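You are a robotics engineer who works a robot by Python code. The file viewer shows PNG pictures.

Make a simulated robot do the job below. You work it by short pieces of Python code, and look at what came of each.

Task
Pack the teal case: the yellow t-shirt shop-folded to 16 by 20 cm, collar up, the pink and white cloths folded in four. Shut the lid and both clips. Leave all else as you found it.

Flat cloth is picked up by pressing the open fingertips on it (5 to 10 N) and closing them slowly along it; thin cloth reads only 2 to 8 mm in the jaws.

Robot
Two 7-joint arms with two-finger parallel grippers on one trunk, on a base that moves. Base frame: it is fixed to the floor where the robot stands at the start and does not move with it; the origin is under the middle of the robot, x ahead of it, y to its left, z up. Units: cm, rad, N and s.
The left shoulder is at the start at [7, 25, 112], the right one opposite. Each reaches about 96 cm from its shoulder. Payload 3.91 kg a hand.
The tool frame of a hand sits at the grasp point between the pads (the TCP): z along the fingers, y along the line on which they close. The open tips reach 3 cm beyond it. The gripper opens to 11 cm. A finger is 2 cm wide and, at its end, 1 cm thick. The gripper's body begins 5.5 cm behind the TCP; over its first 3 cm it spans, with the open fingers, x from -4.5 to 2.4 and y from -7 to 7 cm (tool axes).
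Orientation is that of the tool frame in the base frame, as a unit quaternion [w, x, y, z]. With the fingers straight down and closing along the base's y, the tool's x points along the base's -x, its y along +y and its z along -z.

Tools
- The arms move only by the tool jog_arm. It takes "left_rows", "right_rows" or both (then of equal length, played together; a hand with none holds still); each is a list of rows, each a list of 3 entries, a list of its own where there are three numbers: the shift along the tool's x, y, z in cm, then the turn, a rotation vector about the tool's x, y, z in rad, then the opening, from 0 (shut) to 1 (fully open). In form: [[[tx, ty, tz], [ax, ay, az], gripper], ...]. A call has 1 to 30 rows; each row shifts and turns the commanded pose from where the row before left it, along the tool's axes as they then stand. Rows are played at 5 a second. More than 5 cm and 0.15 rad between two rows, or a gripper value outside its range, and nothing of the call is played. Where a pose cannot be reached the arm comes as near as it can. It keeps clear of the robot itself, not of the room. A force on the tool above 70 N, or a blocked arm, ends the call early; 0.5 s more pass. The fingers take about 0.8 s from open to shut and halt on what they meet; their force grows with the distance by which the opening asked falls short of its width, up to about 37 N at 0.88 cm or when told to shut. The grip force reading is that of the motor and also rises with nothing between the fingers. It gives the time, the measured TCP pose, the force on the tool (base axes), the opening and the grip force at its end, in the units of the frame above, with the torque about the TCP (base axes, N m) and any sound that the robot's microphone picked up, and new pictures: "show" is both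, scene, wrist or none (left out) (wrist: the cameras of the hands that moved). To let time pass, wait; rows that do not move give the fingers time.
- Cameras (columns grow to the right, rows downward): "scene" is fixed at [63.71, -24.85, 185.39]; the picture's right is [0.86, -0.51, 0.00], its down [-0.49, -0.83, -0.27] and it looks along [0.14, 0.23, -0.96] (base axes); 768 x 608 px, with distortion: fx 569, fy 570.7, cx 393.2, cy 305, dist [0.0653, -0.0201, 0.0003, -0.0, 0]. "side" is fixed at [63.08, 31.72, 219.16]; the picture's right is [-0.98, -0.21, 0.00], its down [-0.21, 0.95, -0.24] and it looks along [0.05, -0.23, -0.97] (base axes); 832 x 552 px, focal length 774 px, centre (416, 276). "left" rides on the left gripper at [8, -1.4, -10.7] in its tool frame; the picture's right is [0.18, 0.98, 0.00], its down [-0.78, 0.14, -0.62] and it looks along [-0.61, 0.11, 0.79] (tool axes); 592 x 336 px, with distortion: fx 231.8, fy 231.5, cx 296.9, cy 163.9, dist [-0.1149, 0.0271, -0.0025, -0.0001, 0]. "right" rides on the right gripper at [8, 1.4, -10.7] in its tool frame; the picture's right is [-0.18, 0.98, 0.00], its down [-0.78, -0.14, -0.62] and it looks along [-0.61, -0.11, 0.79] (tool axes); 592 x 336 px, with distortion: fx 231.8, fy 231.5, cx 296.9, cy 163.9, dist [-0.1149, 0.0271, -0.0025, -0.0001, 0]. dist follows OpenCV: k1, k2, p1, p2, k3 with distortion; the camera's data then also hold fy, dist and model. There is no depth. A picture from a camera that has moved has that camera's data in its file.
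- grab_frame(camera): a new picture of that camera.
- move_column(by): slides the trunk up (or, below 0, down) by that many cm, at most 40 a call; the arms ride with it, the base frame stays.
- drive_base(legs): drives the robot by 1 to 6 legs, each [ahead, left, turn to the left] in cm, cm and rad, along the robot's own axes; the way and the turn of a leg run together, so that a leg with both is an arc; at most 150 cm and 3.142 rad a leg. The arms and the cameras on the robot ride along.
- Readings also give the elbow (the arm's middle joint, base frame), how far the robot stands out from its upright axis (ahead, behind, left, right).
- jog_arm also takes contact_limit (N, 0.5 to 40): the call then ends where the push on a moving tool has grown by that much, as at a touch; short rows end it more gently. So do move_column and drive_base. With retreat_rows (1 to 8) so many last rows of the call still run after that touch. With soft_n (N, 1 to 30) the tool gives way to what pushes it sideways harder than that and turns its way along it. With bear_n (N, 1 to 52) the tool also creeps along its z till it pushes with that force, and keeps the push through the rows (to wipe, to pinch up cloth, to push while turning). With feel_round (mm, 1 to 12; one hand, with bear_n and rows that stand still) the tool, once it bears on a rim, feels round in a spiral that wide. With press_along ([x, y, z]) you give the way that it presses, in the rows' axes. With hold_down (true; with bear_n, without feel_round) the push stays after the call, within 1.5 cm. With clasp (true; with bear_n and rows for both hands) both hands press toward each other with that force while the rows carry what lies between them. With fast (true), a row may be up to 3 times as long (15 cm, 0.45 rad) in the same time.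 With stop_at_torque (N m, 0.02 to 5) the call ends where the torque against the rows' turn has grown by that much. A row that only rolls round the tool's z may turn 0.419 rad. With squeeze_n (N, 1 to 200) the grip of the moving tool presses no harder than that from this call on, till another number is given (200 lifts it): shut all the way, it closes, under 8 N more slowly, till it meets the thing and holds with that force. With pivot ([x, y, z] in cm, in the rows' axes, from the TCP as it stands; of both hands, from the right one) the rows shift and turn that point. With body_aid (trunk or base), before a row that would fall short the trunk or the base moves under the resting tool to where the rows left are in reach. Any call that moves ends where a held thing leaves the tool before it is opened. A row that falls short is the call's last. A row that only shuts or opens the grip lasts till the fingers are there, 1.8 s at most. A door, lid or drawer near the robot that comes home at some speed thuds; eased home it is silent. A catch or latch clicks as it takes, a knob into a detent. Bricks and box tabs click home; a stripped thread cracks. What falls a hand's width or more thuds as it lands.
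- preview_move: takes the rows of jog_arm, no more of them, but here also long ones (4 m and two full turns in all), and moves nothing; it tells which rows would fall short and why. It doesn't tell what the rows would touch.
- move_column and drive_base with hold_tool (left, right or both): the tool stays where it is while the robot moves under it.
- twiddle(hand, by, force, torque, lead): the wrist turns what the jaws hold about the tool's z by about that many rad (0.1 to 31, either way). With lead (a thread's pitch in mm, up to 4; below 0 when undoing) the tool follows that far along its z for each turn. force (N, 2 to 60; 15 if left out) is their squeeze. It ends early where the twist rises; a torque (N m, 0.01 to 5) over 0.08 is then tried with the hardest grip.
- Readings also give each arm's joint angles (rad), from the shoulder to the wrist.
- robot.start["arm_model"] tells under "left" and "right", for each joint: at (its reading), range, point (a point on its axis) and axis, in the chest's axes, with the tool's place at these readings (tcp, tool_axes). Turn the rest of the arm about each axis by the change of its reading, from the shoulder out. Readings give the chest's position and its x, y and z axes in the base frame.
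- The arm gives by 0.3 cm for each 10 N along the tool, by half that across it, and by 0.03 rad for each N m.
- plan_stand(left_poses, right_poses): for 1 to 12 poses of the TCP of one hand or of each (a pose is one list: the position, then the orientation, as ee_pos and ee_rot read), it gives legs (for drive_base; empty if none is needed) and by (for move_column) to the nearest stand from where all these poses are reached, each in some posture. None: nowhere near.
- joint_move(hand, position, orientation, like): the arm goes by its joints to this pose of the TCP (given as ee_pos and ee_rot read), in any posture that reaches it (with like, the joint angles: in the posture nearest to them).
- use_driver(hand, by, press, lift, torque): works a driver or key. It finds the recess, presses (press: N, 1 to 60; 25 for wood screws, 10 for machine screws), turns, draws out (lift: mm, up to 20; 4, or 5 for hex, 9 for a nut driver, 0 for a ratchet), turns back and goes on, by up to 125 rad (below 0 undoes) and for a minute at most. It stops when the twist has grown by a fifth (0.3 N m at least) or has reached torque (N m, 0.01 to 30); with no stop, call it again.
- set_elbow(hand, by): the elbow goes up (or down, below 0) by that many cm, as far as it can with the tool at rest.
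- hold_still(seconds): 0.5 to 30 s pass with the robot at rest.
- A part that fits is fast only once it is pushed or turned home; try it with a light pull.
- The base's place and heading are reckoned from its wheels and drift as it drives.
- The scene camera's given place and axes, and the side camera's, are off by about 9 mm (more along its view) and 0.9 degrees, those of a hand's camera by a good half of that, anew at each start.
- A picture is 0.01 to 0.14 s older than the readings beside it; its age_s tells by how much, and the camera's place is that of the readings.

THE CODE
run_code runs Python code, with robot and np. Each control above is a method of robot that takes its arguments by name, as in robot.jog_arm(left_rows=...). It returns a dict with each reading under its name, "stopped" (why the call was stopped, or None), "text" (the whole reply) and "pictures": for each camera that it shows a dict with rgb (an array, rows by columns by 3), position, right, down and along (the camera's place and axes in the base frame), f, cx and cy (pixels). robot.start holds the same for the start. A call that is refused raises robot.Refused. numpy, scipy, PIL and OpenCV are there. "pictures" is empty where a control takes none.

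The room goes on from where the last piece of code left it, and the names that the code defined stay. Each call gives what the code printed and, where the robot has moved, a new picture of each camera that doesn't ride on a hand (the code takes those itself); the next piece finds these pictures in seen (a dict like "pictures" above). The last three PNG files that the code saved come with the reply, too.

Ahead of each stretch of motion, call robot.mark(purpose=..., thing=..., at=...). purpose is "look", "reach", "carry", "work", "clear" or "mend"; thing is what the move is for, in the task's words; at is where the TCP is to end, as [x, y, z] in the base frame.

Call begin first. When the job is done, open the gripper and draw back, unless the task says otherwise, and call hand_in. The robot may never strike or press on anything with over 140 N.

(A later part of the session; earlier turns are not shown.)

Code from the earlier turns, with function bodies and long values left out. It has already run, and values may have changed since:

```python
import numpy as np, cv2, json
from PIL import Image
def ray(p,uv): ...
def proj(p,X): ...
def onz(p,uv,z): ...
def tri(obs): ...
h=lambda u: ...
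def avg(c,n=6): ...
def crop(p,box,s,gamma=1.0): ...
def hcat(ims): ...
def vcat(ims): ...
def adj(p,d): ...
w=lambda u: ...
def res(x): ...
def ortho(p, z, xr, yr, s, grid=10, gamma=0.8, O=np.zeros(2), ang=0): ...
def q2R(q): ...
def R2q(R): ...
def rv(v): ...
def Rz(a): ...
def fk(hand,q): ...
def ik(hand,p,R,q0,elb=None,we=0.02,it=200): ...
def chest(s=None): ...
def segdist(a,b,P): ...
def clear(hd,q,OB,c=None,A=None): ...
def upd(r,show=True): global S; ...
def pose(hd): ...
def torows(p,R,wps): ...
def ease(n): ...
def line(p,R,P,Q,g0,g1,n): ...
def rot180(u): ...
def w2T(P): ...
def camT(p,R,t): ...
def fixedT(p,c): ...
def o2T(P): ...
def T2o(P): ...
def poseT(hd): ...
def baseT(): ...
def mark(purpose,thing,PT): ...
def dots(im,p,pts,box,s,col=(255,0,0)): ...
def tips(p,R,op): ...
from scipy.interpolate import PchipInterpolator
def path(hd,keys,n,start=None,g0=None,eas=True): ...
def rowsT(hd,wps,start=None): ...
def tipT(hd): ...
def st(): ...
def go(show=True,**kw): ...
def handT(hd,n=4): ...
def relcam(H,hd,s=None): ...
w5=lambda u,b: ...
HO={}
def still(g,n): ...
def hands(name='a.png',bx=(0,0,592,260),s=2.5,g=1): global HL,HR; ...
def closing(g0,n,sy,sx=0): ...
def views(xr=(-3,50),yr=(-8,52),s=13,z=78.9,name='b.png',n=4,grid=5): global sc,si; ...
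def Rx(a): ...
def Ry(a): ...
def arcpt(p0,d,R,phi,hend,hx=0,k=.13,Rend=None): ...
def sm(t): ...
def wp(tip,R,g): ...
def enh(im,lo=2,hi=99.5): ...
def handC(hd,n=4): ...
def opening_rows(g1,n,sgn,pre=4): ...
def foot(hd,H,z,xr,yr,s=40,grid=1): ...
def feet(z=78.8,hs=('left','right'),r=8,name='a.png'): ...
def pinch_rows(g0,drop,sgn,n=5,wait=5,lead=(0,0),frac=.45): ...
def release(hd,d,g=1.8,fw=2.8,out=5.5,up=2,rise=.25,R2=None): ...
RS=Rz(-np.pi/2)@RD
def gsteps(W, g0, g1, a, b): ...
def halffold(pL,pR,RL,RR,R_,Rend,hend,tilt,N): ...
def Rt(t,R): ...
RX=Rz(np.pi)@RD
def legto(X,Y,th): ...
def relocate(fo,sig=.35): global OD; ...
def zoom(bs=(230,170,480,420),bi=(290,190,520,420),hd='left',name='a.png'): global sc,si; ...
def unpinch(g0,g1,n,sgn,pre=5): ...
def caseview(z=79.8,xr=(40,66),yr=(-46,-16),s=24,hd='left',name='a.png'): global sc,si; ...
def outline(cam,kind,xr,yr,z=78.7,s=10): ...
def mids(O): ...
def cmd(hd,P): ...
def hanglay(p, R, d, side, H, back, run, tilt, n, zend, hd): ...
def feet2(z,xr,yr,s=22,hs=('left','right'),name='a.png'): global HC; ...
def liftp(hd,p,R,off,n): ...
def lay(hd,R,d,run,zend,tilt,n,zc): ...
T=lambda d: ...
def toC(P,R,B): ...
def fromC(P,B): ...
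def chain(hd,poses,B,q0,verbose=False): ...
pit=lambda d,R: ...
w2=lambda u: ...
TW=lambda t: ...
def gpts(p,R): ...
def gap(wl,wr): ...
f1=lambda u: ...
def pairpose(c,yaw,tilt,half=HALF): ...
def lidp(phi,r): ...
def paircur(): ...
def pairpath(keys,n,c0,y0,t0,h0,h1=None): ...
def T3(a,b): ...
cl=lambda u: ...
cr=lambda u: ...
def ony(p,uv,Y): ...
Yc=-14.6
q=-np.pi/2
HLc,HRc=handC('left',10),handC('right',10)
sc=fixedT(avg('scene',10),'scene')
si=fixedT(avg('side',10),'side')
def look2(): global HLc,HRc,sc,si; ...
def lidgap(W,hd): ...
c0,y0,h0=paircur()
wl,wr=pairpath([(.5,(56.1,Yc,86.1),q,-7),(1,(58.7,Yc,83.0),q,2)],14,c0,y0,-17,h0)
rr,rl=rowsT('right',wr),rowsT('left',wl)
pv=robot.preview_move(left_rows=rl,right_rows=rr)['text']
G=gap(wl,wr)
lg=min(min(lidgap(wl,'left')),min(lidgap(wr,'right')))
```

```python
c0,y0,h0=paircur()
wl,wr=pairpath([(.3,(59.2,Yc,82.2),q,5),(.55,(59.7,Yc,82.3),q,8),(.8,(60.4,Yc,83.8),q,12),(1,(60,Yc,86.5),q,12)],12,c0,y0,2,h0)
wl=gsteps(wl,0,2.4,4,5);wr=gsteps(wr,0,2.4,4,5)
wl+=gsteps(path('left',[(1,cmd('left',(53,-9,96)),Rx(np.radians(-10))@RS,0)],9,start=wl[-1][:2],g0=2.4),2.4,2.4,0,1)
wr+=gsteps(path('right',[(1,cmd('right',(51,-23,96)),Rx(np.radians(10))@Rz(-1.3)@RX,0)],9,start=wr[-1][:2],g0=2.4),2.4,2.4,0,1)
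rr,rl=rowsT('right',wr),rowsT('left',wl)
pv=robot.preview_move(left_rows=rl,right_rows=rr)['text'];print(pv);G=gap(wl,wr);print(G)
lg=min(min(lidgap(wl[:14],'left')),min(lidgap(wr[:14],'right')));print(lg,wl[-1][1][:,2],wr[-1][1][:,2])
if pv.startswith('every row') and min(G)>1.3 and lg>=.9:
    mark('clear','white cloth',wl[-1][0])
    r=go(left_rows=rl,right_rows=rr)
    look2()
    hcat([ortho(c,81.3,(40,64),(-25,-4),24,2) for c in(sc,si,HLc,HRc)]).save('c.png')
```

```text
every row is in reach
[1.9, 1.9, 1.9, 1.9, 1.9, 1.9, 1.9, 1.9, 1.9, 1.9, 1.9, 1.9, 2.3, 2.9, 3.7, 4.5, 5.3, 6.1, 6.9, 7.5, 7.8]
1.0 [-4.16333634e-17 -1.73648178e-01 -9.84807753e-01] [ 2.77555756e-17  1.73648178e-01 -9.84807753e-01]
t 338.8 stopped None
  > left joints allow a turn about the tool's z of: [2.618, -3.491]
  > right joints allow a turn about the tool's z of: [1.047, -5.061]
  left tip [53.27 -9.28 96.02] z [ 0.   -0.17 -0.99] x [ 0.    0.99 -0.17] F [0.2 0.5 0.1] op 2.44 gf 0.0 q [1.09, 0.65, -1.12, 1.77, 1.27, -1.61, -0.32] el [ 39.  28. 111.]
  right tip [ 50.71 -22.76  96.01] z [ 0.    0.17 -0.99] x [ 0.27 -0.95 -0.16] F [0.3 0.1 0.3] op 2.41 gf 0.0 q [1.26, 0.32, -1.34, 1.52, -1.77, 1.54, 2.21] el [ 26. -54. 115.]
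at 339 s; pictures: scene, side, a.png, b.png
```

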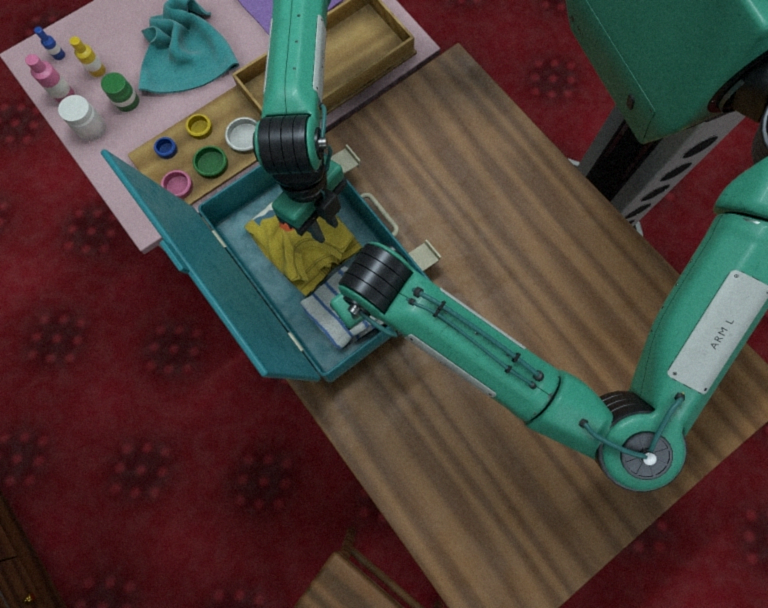

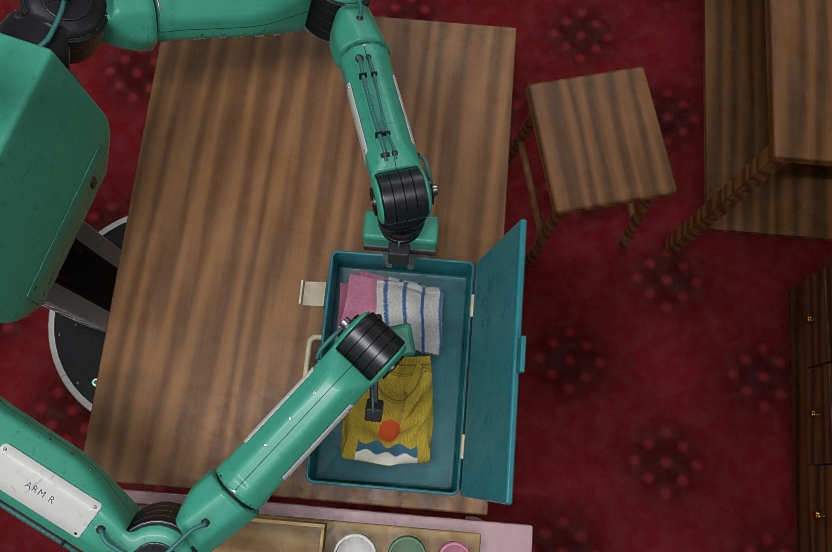

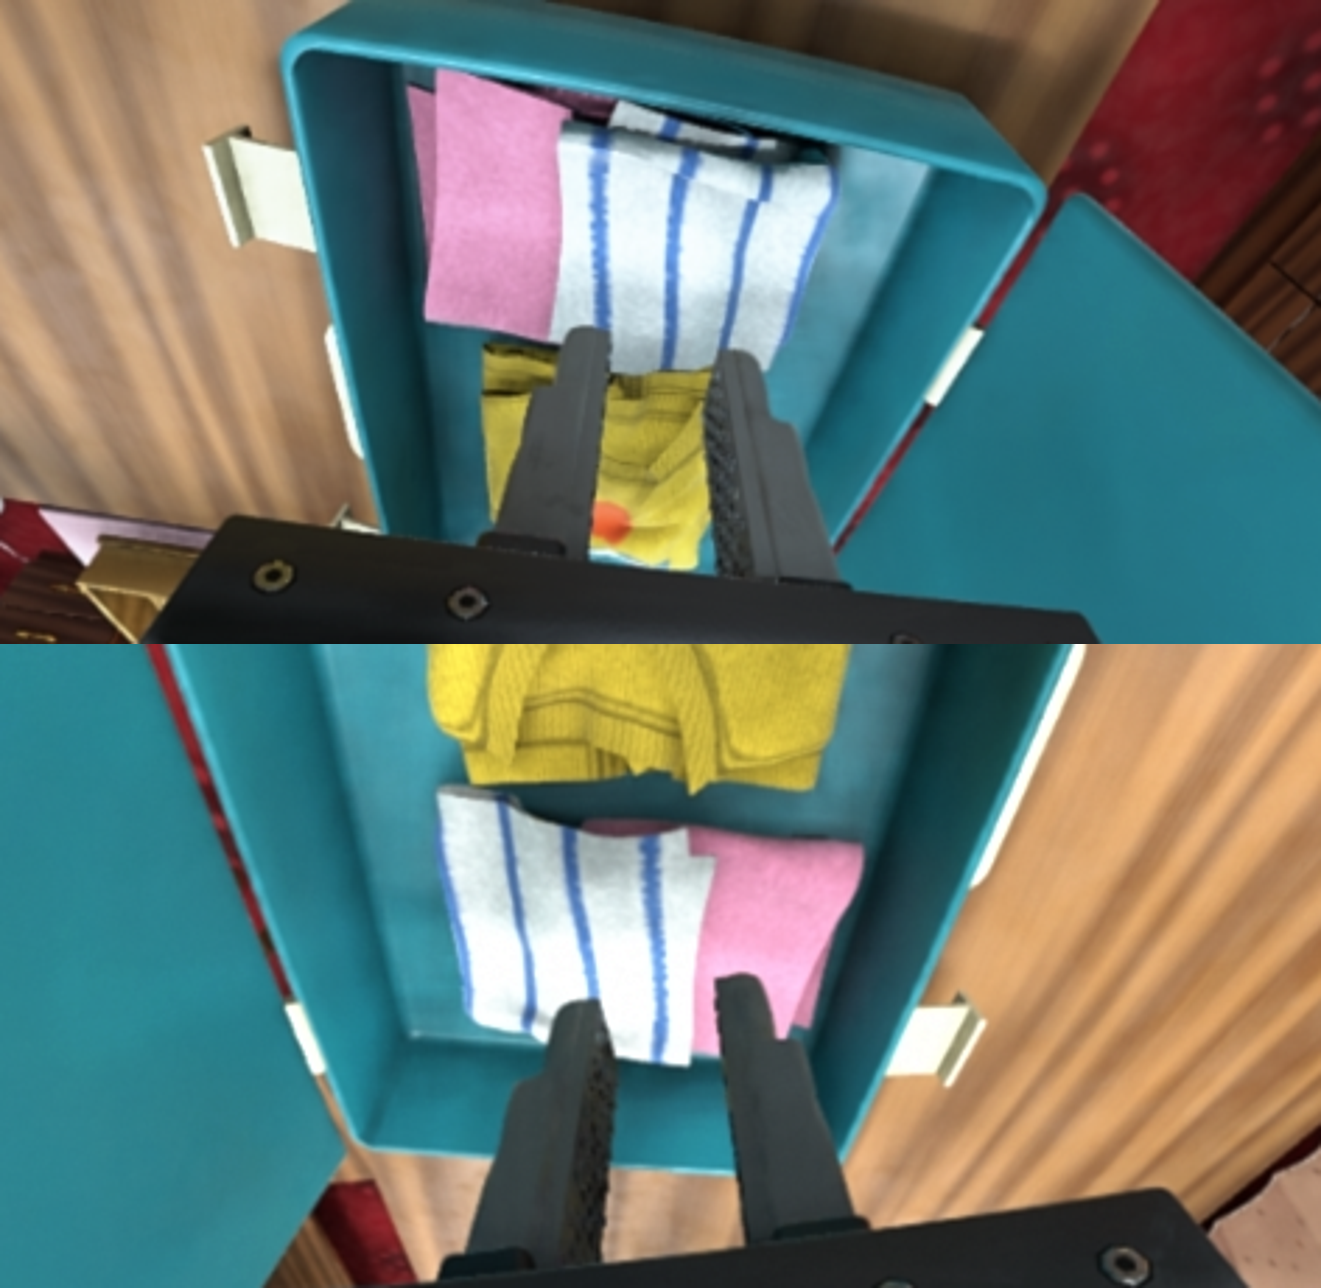

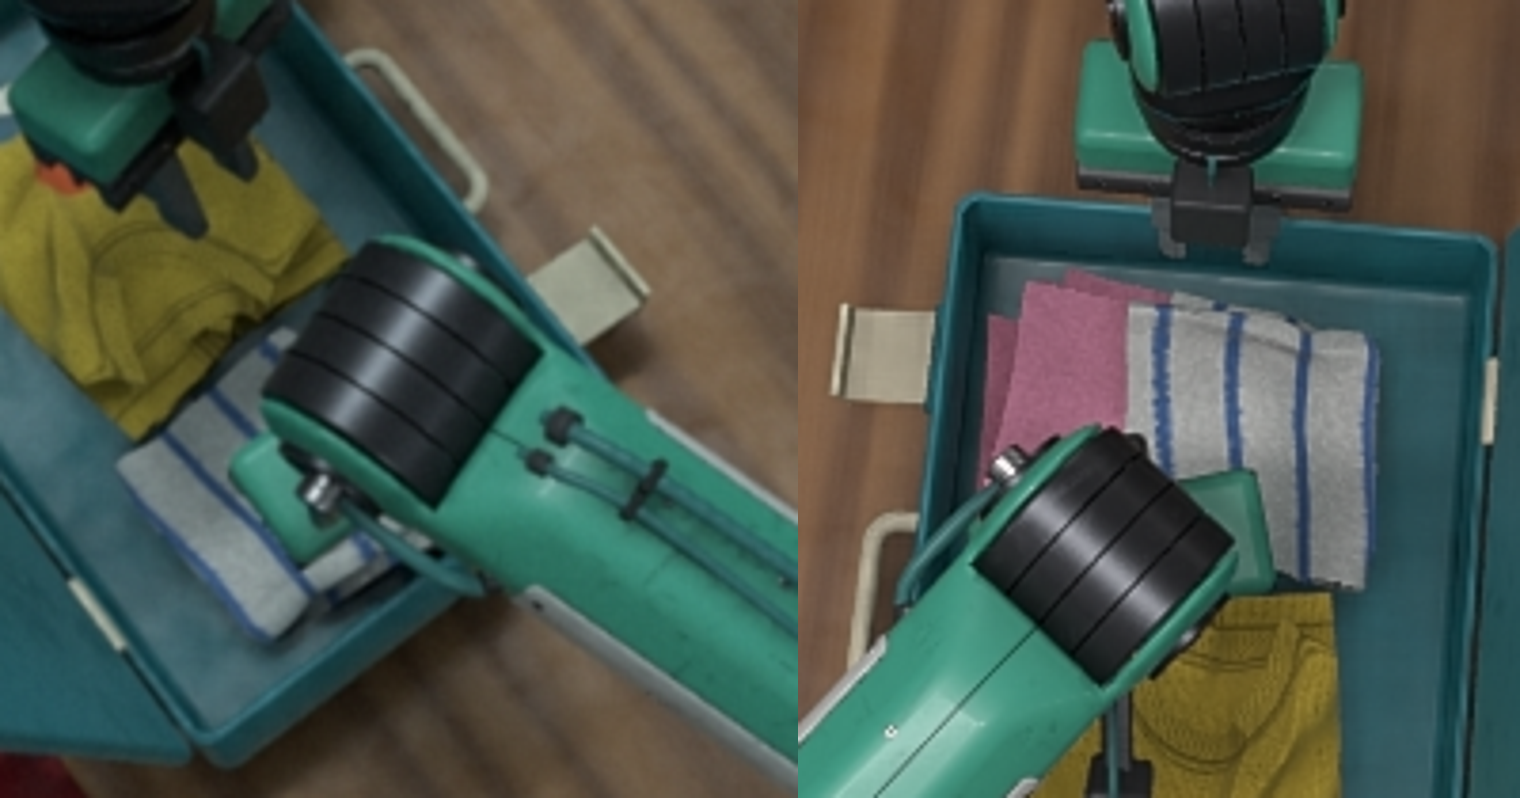

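```python
hcat([ortho(c,81.3,(40,64),(-25,-4),28,2) for c in(si,HLc,HRc)]).save('a.png')
hcat([crop(HLc,(195,10,375,145),5,1.2),crop(HRc,(205,35,385,170),5,1.2)]).save('b.png')
w3=lambda u:np.array([60,0])+(np.array(u,float)+.5)/2.8-.5
sb=lambda u:np.array([290,200])+(np.array(u,float)-[798,0]+.5)/3.8-.5
for nm,obs in[('white top +Y tail',[(HLc,w3((561,125))),(HRc,w3((689,1064-644))),(si,sb((1128,305)))]),
              ('white fold +Y',[(HLc,w3((836,165))),(HRc,w3((470,1015-644))),(si,sb((1378,338)))]),
              ('white fold -Y',[(HRc,w3((440,795-644))),(si,sb((1364,590)))]),
              ('white low +Y tail',[(HLc,w3((617,103))),(si,sb((1174,293)))]),
              ('pink top corner',[(HLc,w3((438,72))),(si,sb((1027,283)))]),
              ('pink low corner',[(HLc,w3((408,88))),(si,sb((988,316)))])]:
    X,e=tri(obs);print(nm,X.round(1),np.round(e,2))
```

```text
white top +Y tail [48.7 -8.7 82.7] [0.14 0.16 0.24]
white fold +Y [60.7 -8.9 80.4] [0.3  0.24 0.1 ]
white fold -Y [ 60.9 -21.2  80.2] [0.16 0.16]
white low +Y tail [50.7 -7.8 81.3] [0.01 0.01]
pink top corner [43.6 -7.9 81.1] [0.01 0.01]
pink low corner [41.7 -9.3 79.4] [0.03 0.03]
at 339 s; pictures: a.png, b.png
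```

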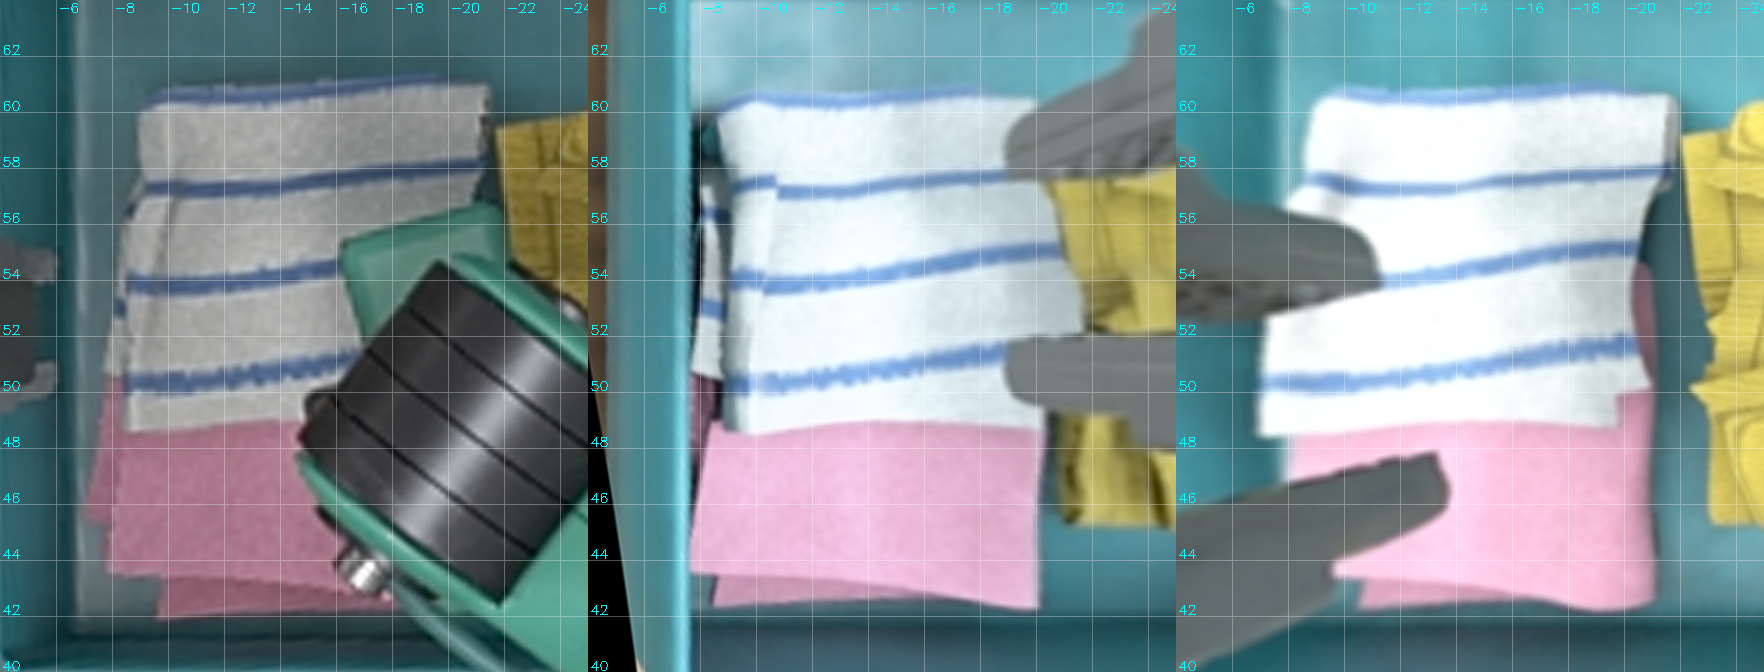

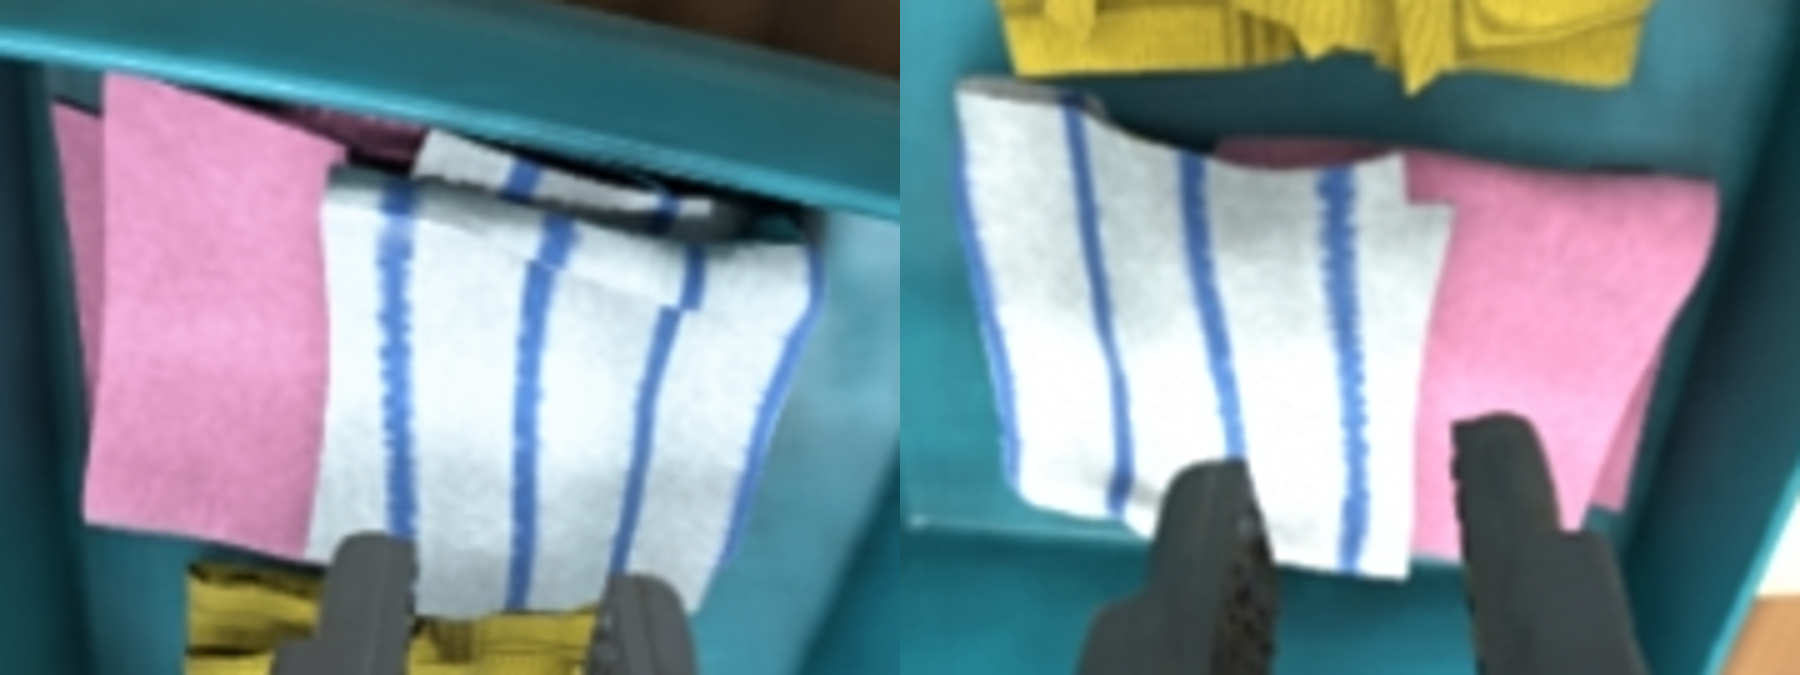

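```python
sc=fixedT(avg('scene',12),'scene');si=fixedT(avg('side',12),'side')
A1=[crop(sc,(95,140,125,170),12,.8),crop(sc,(152,232,196,282),8,.8),crop(sc,(250,360,280,390),12,.8)]
A2=[crop(si,(497,487,527,517),12,.8),crop(si,(502,328,546,378),8,.8),crop(si,(510,208,540,238),12,.8)]
vcat([hcat(A1),hcat(A2)]).save('a.png')
print([a.size for a in A1])
```

```text
[(360, 360), (352, 400), (360, 360)]
at 339 s; pictures: a.png
```

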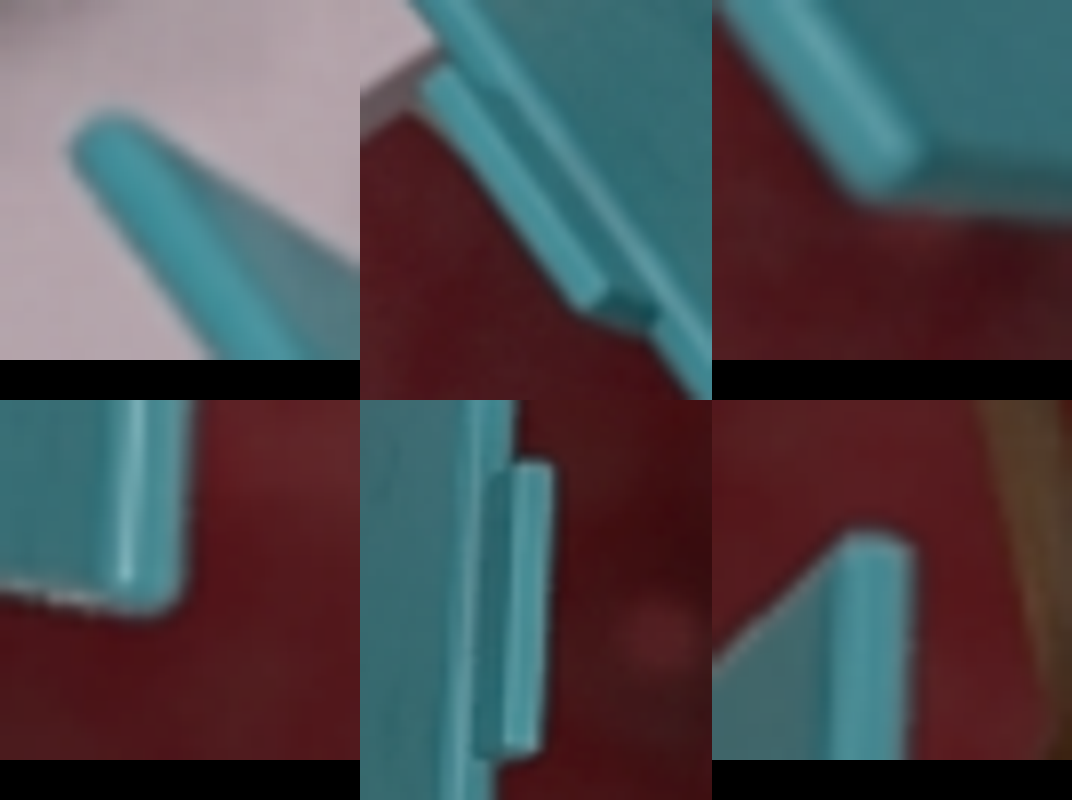

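```python
def px(o,s,u,off): return np.array(o)+(np.array(u,float)-off+.5)/s-.5
LP={}
for nm,a,b in[('corner -Y',px((95,140),12,(98,135),(0,0)),px((497,487),12,(148,600),(0,400))),
              ('tab -Y',px((152,232),8,(435,78),(360,0)),px((502,328),8,(521,750),(360,400))),
              ('tab +Y',px((152,232),8,(594,297),(360,0)),px((502,328),8,(535,464),(360,400))),
              ('tab base +Y',px((152,232),8,(655,305),(360,0)),px((502,328),8,(490,482),(360,400))),
              ('corner +Y',px((250,360),12,(888,172),(712,0)),px((510,208),12,(878,542),(712,400)))]:
    X,e=tri([(sc,a),(si,b)]);LP[nm]=X;print(nm,X.round(2),np.round(e,2),'r',np.hypot(X[0]-65.95,X[2]-87.7).round(2),'phi',np.degrees(np.arctan2(X[2]-87.7,65.95-X[0])).round(1))
print(.06*0,'tab thickness px',40/8/774*(219-114),'lid',75/12/774*(219-112))
```

```text
corner -Y [ 70.95 -45.21 112.4 ] [0.02 0.02] r 25.2 phi 101.4
tab -Y [ 71.56 -27.81 114.22] [0.03 0.03] r 27.11 phi 102.0
tab +Y [ 71.53 -22.91 114.46] [0.03 0.03] r 27.34 phi 101.8
tab base +Y [ 70.99 -23.   112.88] [0.04 0.04] r 25.68 phi 101.3
corner +Y [ 70.94  -5.5  112.69] [0.06 0.06] r 25.48 phi 101.3
0.0 tab thickness px 0.6782945736434108 lid 0.8640180878552971
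at 339 s; pictures: none, as the robot has not moved
```

```python
HG=np.array([65.95,-25.35,87.72]);RT=27.25
def fork(phi,psi,g,ins,play_side=0):
    """tips' middle in T so that the plate lies centred in the jaws; ins = how far the shallower finger tip overlaps the tab's end"""
    f=np.radians(phi);dl=np.radians(psi-(90-phi));u=np.array([-np.cos(f),0,np.sin(f)]);n=np.array([np.sin(f),0,np.cos(f)])
    zt=np.array([-np.cos(dl),np.sin(dl)]);yt=np.array([np.sin(dl),np.cos(dl)])
    r=RT-ins-abs(np.sin(dl))*g/2;s=np.linspace(0,8,161)[:,None]
    up=np.array([r,0])+g/2*yt-s*zt;lo=np.array([r,0])-g/2*yt-s*zt
    a=up[up[:,0]<=RT,1].min();b=lo[lo[:,0]<=RT,1].max()
    m=-(a+b)/2
    return HG+r*u+m*n,a-b-.8
GF=3.0
PH=[101.7,85,60,30,10,0];PS=[14,20,33,48,55,57];IN=[1.8,2.0,2.0,1.7,1.2,1.1]
for ph,ps,i in zip(PH,PS,IN): print(ph,ps,[np.round(x,2) for x in fork(ph,ps,GF,i)])
M0,_=fork(PH[0],PS[0],GF,IN[0]);R0=pit(PS[0],RS);over=M0-4.6*R0[:,2]
n=26
wl=gsteps(path('left',[(.42,(56,-16,108),pit(6,RS),0),(.75,(63.5,-23,116.3),pit(12,RS),0),(1,cmd('left',over),R0,0)],n),2.4,4.2,8,14)
wr=gsteps(path('right',[(.5,(42,-36,98),Rz(-.9)@RX,0),(1,(32,-45,100),Rz(-.5)@RX,0)],16),2.4,2.4,0,1);wr+=[wr[-1]]*(n-16)
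rr,rl=rowsT('right',wr),rowsT('left',wl)
pv=robot.preview_move(left_rows=rl,right_rows=rr)['text'];print(pv);G=gap(wl,wr);print(min(G))
def lidgap2(W,hd,phi=101.7):
    f=np.radians(phi);u=np.array([-np.cos(f),0,np.sin(f)]);nn=np.array([np.sin(f),0,np.cos(f)]);o=[]
    for p,R,_ in W:
        P=gpts(p+HO[hd],R)-HG;a=P@u;b=P@nn;o.append(round(float(np.sqrt(np.maximum(a-RT,0)**2+np.maximum(-a,0)**2+b**2+np.maximum(abs(P[:,1])-20,0)**2).min()),1))
    return o
print(over,lidgap2(wl,'left'))
arc=[wp(cmd('left',fork(ph,ps,GF,i)[0]),pit(ps,RS),GF) for ph,ps,i in zip(PH,PS,IN)]
print(robot.preview_move(left_rows=torows(*poseT('left'),[wl[10],wl[-1]]+arc),right_rows=torows(*poseT('right'),[wr[10]]+[wr[-1]]*7))['text'])
```

```text
101.7 14 [array([ 71.39, -25.35, 111.92]), np.float64(1.06)]
85 20 [array([ 64.05, -25.35, 112.51]), np.float64(1.57)]
60 33 [array([ 53.41, -25.35, 109.55]), np.float64(2.09)]
30 48 [array([ 44.  , -25.35, 100.19]), np.float64(1.78)]
10 55 [array([ 40.87, -25.35,  91.86]), np.float64(1.37)]
0 57 [array([ 40.62, -25.35,  87.37]), np.float64(1.01)]
every row is in reach
8.1
[ 70.28021776 -25.35       116.38186553] [9.4, 9.5, 9.7, 9.8, 10.0, 10.1, 10.2, 10.3, 10.3, 10.2, 10.1, 10.2, 10.3, 9.9, 9.0, 8.0, 6.9, 5.9, 4.9, 4.1, 3.4, 3.0, 2.8, 2.9, 2.7, 2.4]
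every row is in reach
at 339 s; pictures: scene, side
```

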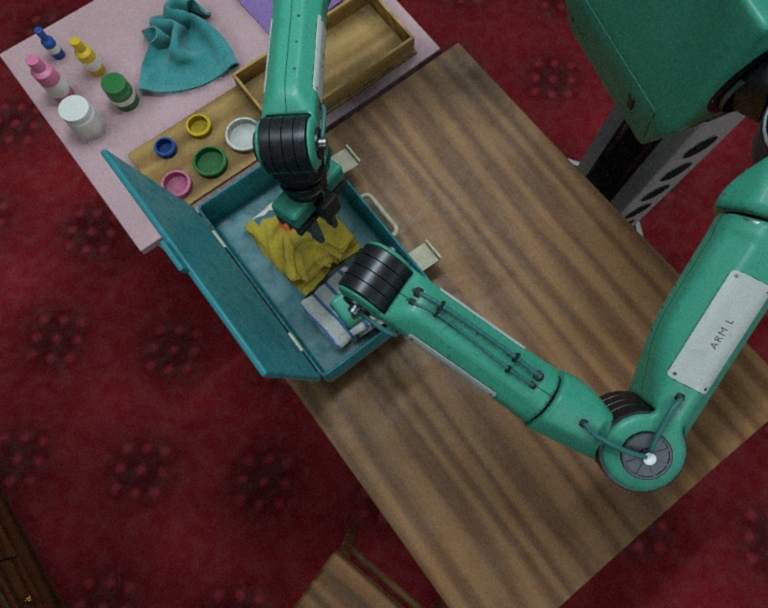

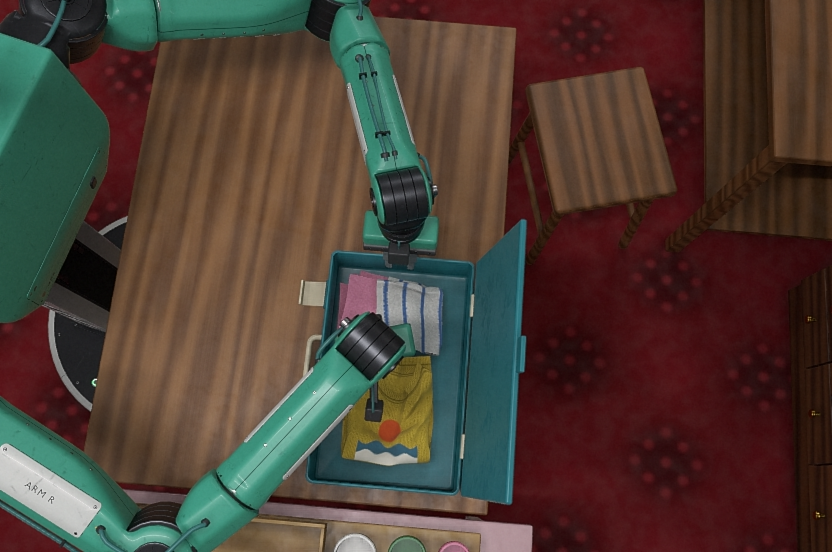

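```python
wl=gsteps(wl,2.4,3.4,8,9);rl=rowsT('left',wl)
mark('reach','lid of the teal case',over-3*R0[:,2])
r=go(left_rows=rl,right_rows=rr)
HLc=handC('left',8);sc=fixedT(avg('scene',6),'scene');si=fixedT(avg('side',6),'side')
im=crop(HLc,(170,20,430,220),4,1);arr=np.array(im)
for k,X in LP.items():
    u=(proj(HLc,X)[0]-[170,20]+.5)*4-.5;cv2.circle(arr,(int(u[0]),int(u[1])),4,(255,0,0),-1)
Image.fromarray(arr).save('a.png')
hcat([ortho(si,80.5,(38,68),(-48,-3),20,2),ortho(sc,80.5,(38,68),(-48,-3),20,2)]).save('b.png')
```

```text
t 345.1 stopped None
  > left joints allow a turn about the tool's z of: [2.269, -3.665]
  > right joints allow a turn about the tool's z of: [1.571, -4.363]
  left tip [ 70.7  -25.63 116.35] z [ 0.23 -0.   -0.97] x [ 0.  1. -0.] F [0.2 0.4 0.1] op 3.42 gf 0.0 q [1.65, 0.05, -1.32, 0.8, 1.25, -1.67, -0.61] el [ 44.   4. 130.]
  right tip [ 32.04 -44.99 100.01] z [-0. -0. -1.] x [ 0.88 -0.48 -0.  ] F [0.1 0.2 0.7] op 2.41 gf 0.1 q [1.3, 1.0, -1.35, 2.15, -1.7, 1.64, 1.39] el [  7. -72. 120.]
at 345 s; pictures: scene, side, a.png, b.png
```

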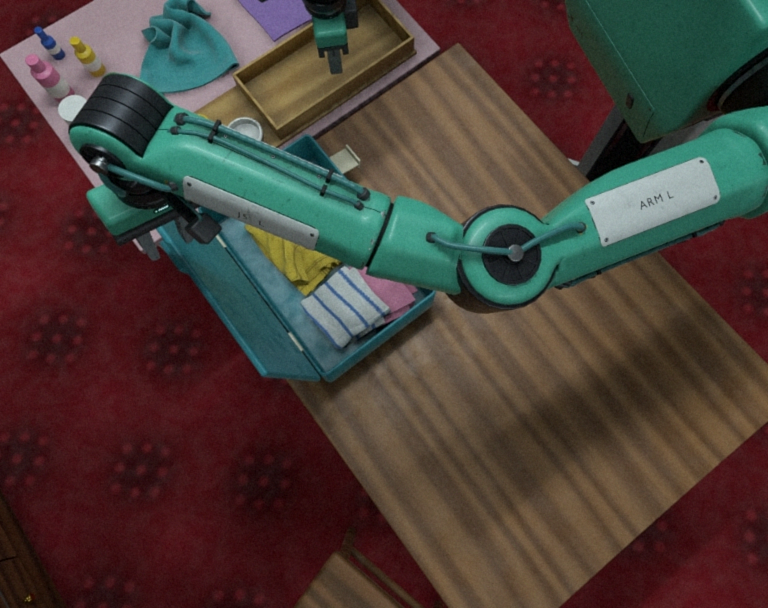

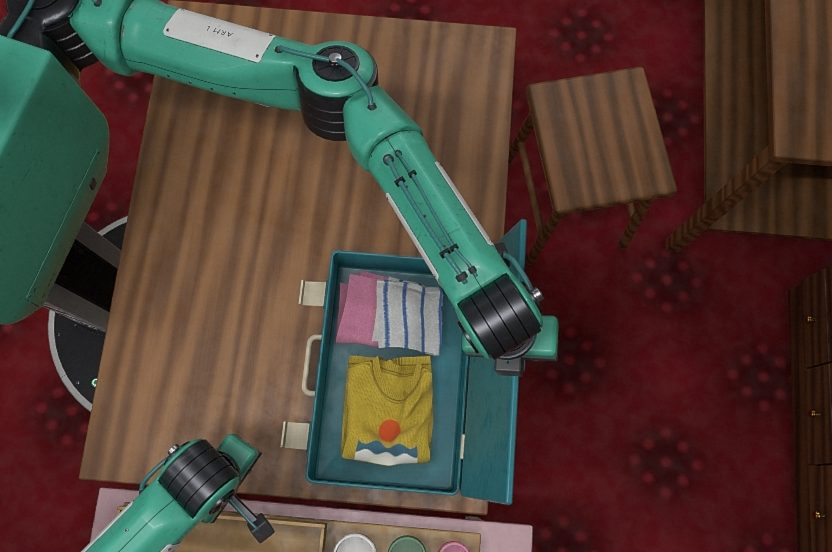

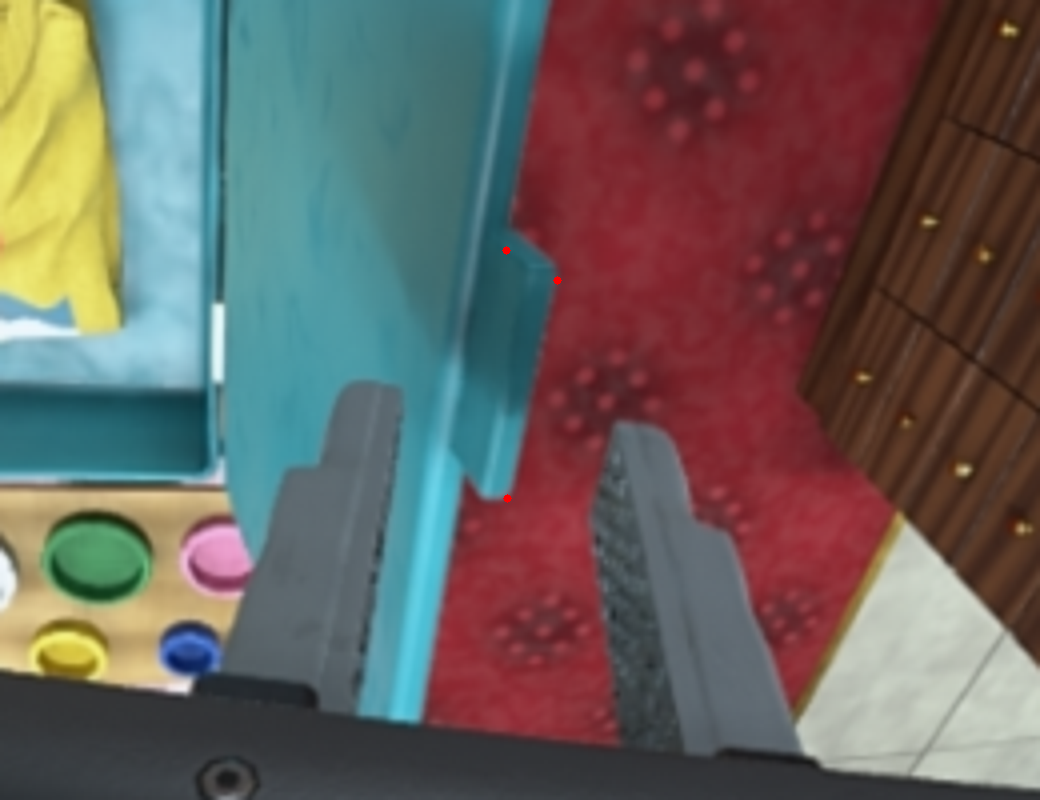

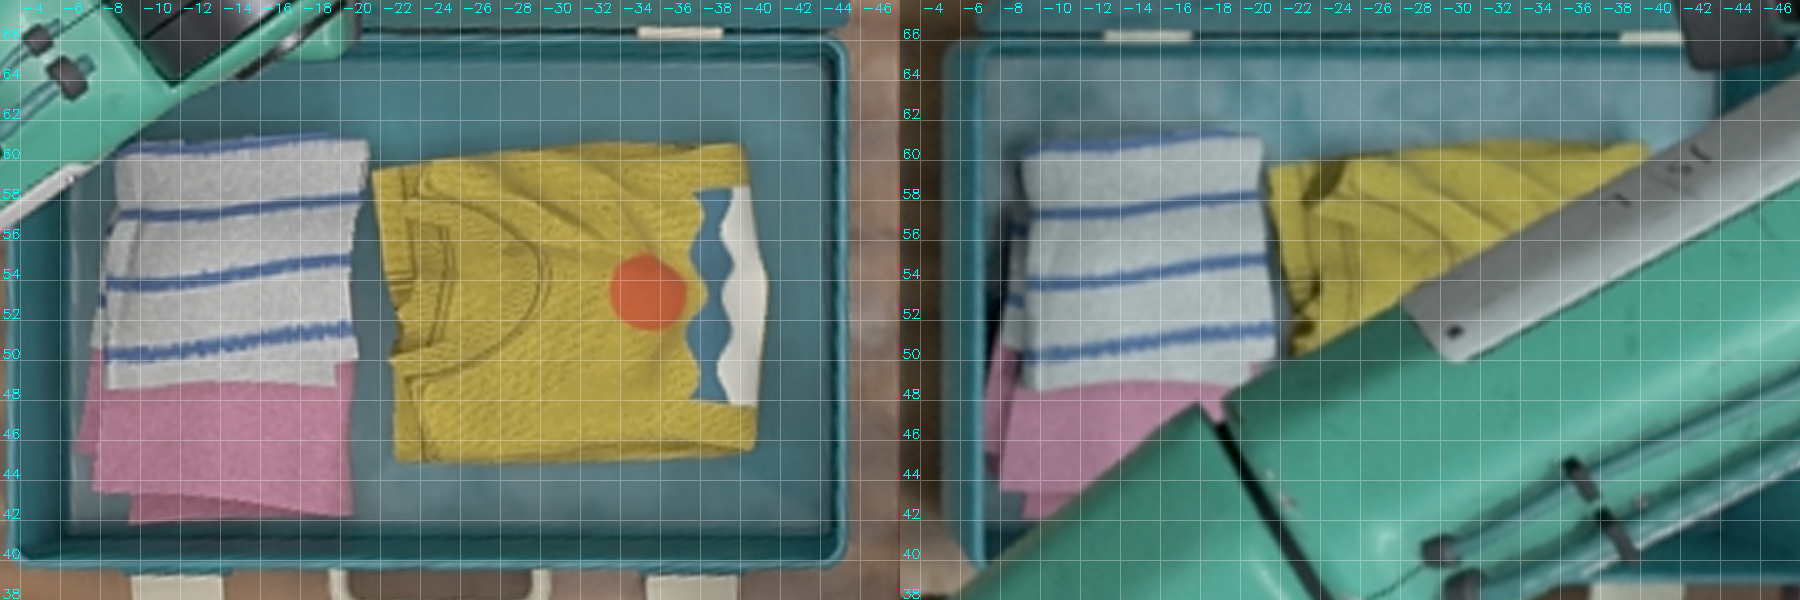

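```python
GF=2.8
psi=PchipInterpolator(PH[::-1],PS[::-1]);insf=PchipInterpolator(PH[::-1],IN[::-1])
def arcwp(ph,g=GF,dx=0):
    ps=float(psi(max(ph,0)));return wp(cmd('left',fork(ph,ps,g,float(insf(max(ph,0))))[0]+[dx,0,0]),pit(ps,RS),g)
w0=arcwp(101.7,dx=-.15)
wl=gsteps(path('left',[(1,w0[0]+3*w0[1][:,2],w0[1],0)],5),3.4,GF,3,3)+[arcwp(ph,dx=-.1) for ph in(100,97.5,95,92.5,90,87.5,85)]
rl=rowsT('left',wl)
pv=robot.preview_move(left_rows=rl)['text'];print(pv)
def lidlook():
    global HLc,sc,si
    HLc=handC('left',4);sc=fixedT(avg('scene',4),'scene');si=fixedT(avg('side',4),'side')
    crop(HLc,(140,0,460,220),3.6,1).save('a.png')
if pv.startswith('every row'):
    mark('work','lid of the teal case',arcwp(0)[0])
    r=go(left_rows=rl,contact_limit=7)
    lidlook()
```

```text
every row is in reach
t 350.4 stopped None
  > left joints allow a turn about the tool's z of: [2.618, -3.665]
  left tip [ 64.17 -25.62 112.49] z [ 0.35  0.   -0.94] x [-0.  1.  0.] F [0.8 0.4 0.6] op 2.83 gf 0.4 q [1.58, 0.19, -1.38, 1.26, 1.18, -1.66, -0.3] el [ 45.   9. 127.]
  right tip [ 32.02 -45.02 100.02] z [-0.  0. -1.] x [ 0.88 -0.48 -0.  ] F [0.4 0.2 0. ] op 2.41 gf 0.1 q [1.3, 1.0, -1.35, 2.15, -1.7, 1.64, 1.39] el [  7. -72. 120.]
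at 350 s; pictures: scene, side, a.png
```

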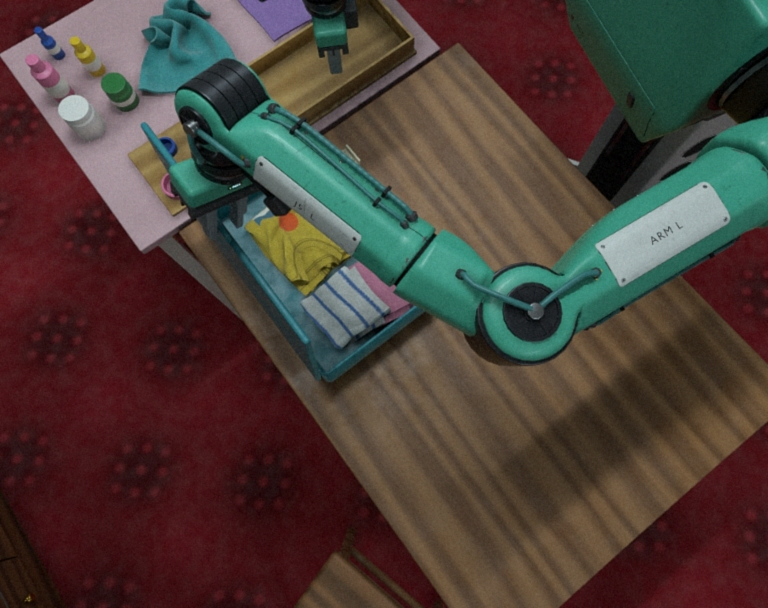

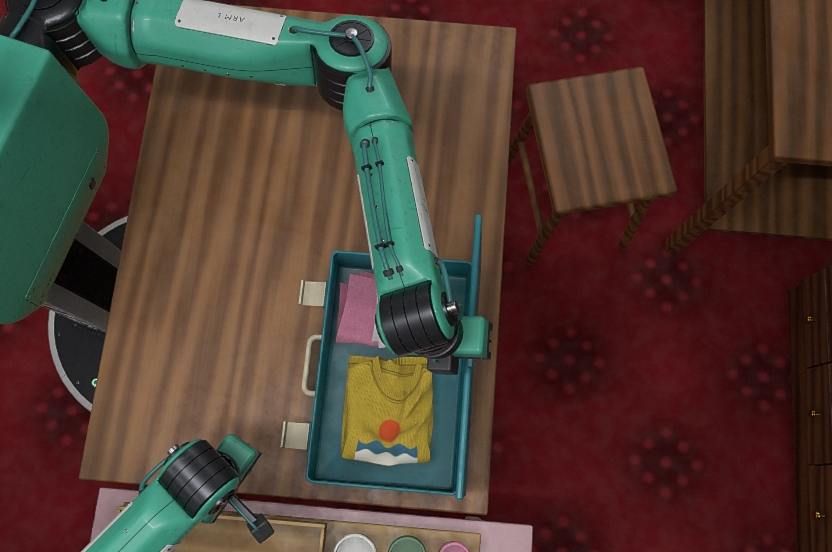

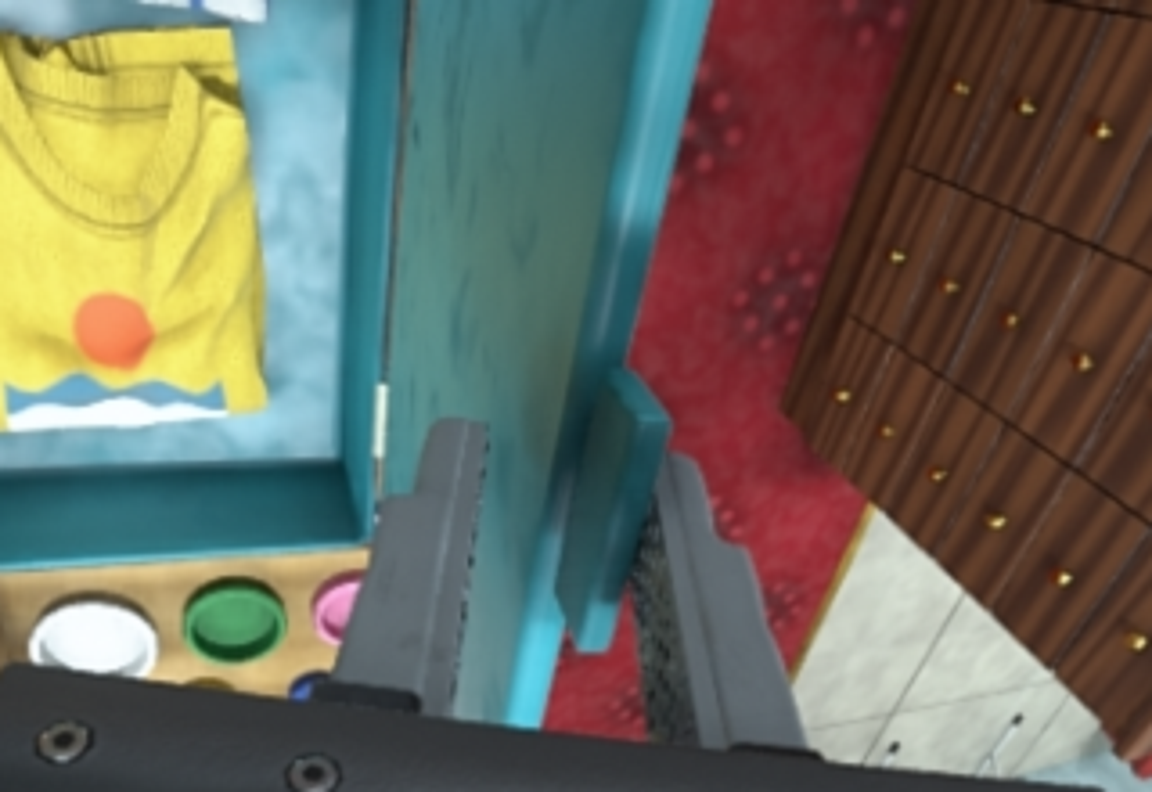

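```python
s=np.minimum(ease(24),1)
wl=[arcwp(85+(7-85)*u,dx=-.1) for u in s]
rl=rowsT('left',wl)
pv=robot.preview_move(left_rows=rl)['text'];print(pv)
cur=(poseT('right')[0],poseT('right')[1],0);print(min(gap(wl,[cur]*len(wl))))
if pv.startswith('every row'):
    r=go(left_rows=rl)
    lidlook()
```

```text
every row is in reach
7.3
t 356.2 stopped None
  > left joints allow a turn about the tool's z of: [2.967, -3.665]
  left tip [ 40.84 -25.58  90.57] z [ 0.82 -0.   -0.57] x [ 0.  1. -0.] F [-2.   0.7 -1.4] op 2.86 gf 1.0 q [1.29, 0.05, -1.96, 1.9, 0.39, -1.9, 0.62] el [ 42.   4. 114.]
  right tip [ 32.01 -45.02 100.02] z [-0. -0. -1.] x [ 0.88 -0.48 -0.  ] F [0.1 0.1 0.1] op 2.41 gf 0.1 q [1.3, 0.99, -1.35, 2.15, -1.7, 1.64, 1.39] el [  7. -72. 120.]
at 356 s; pictures: scene, side, a.png
```

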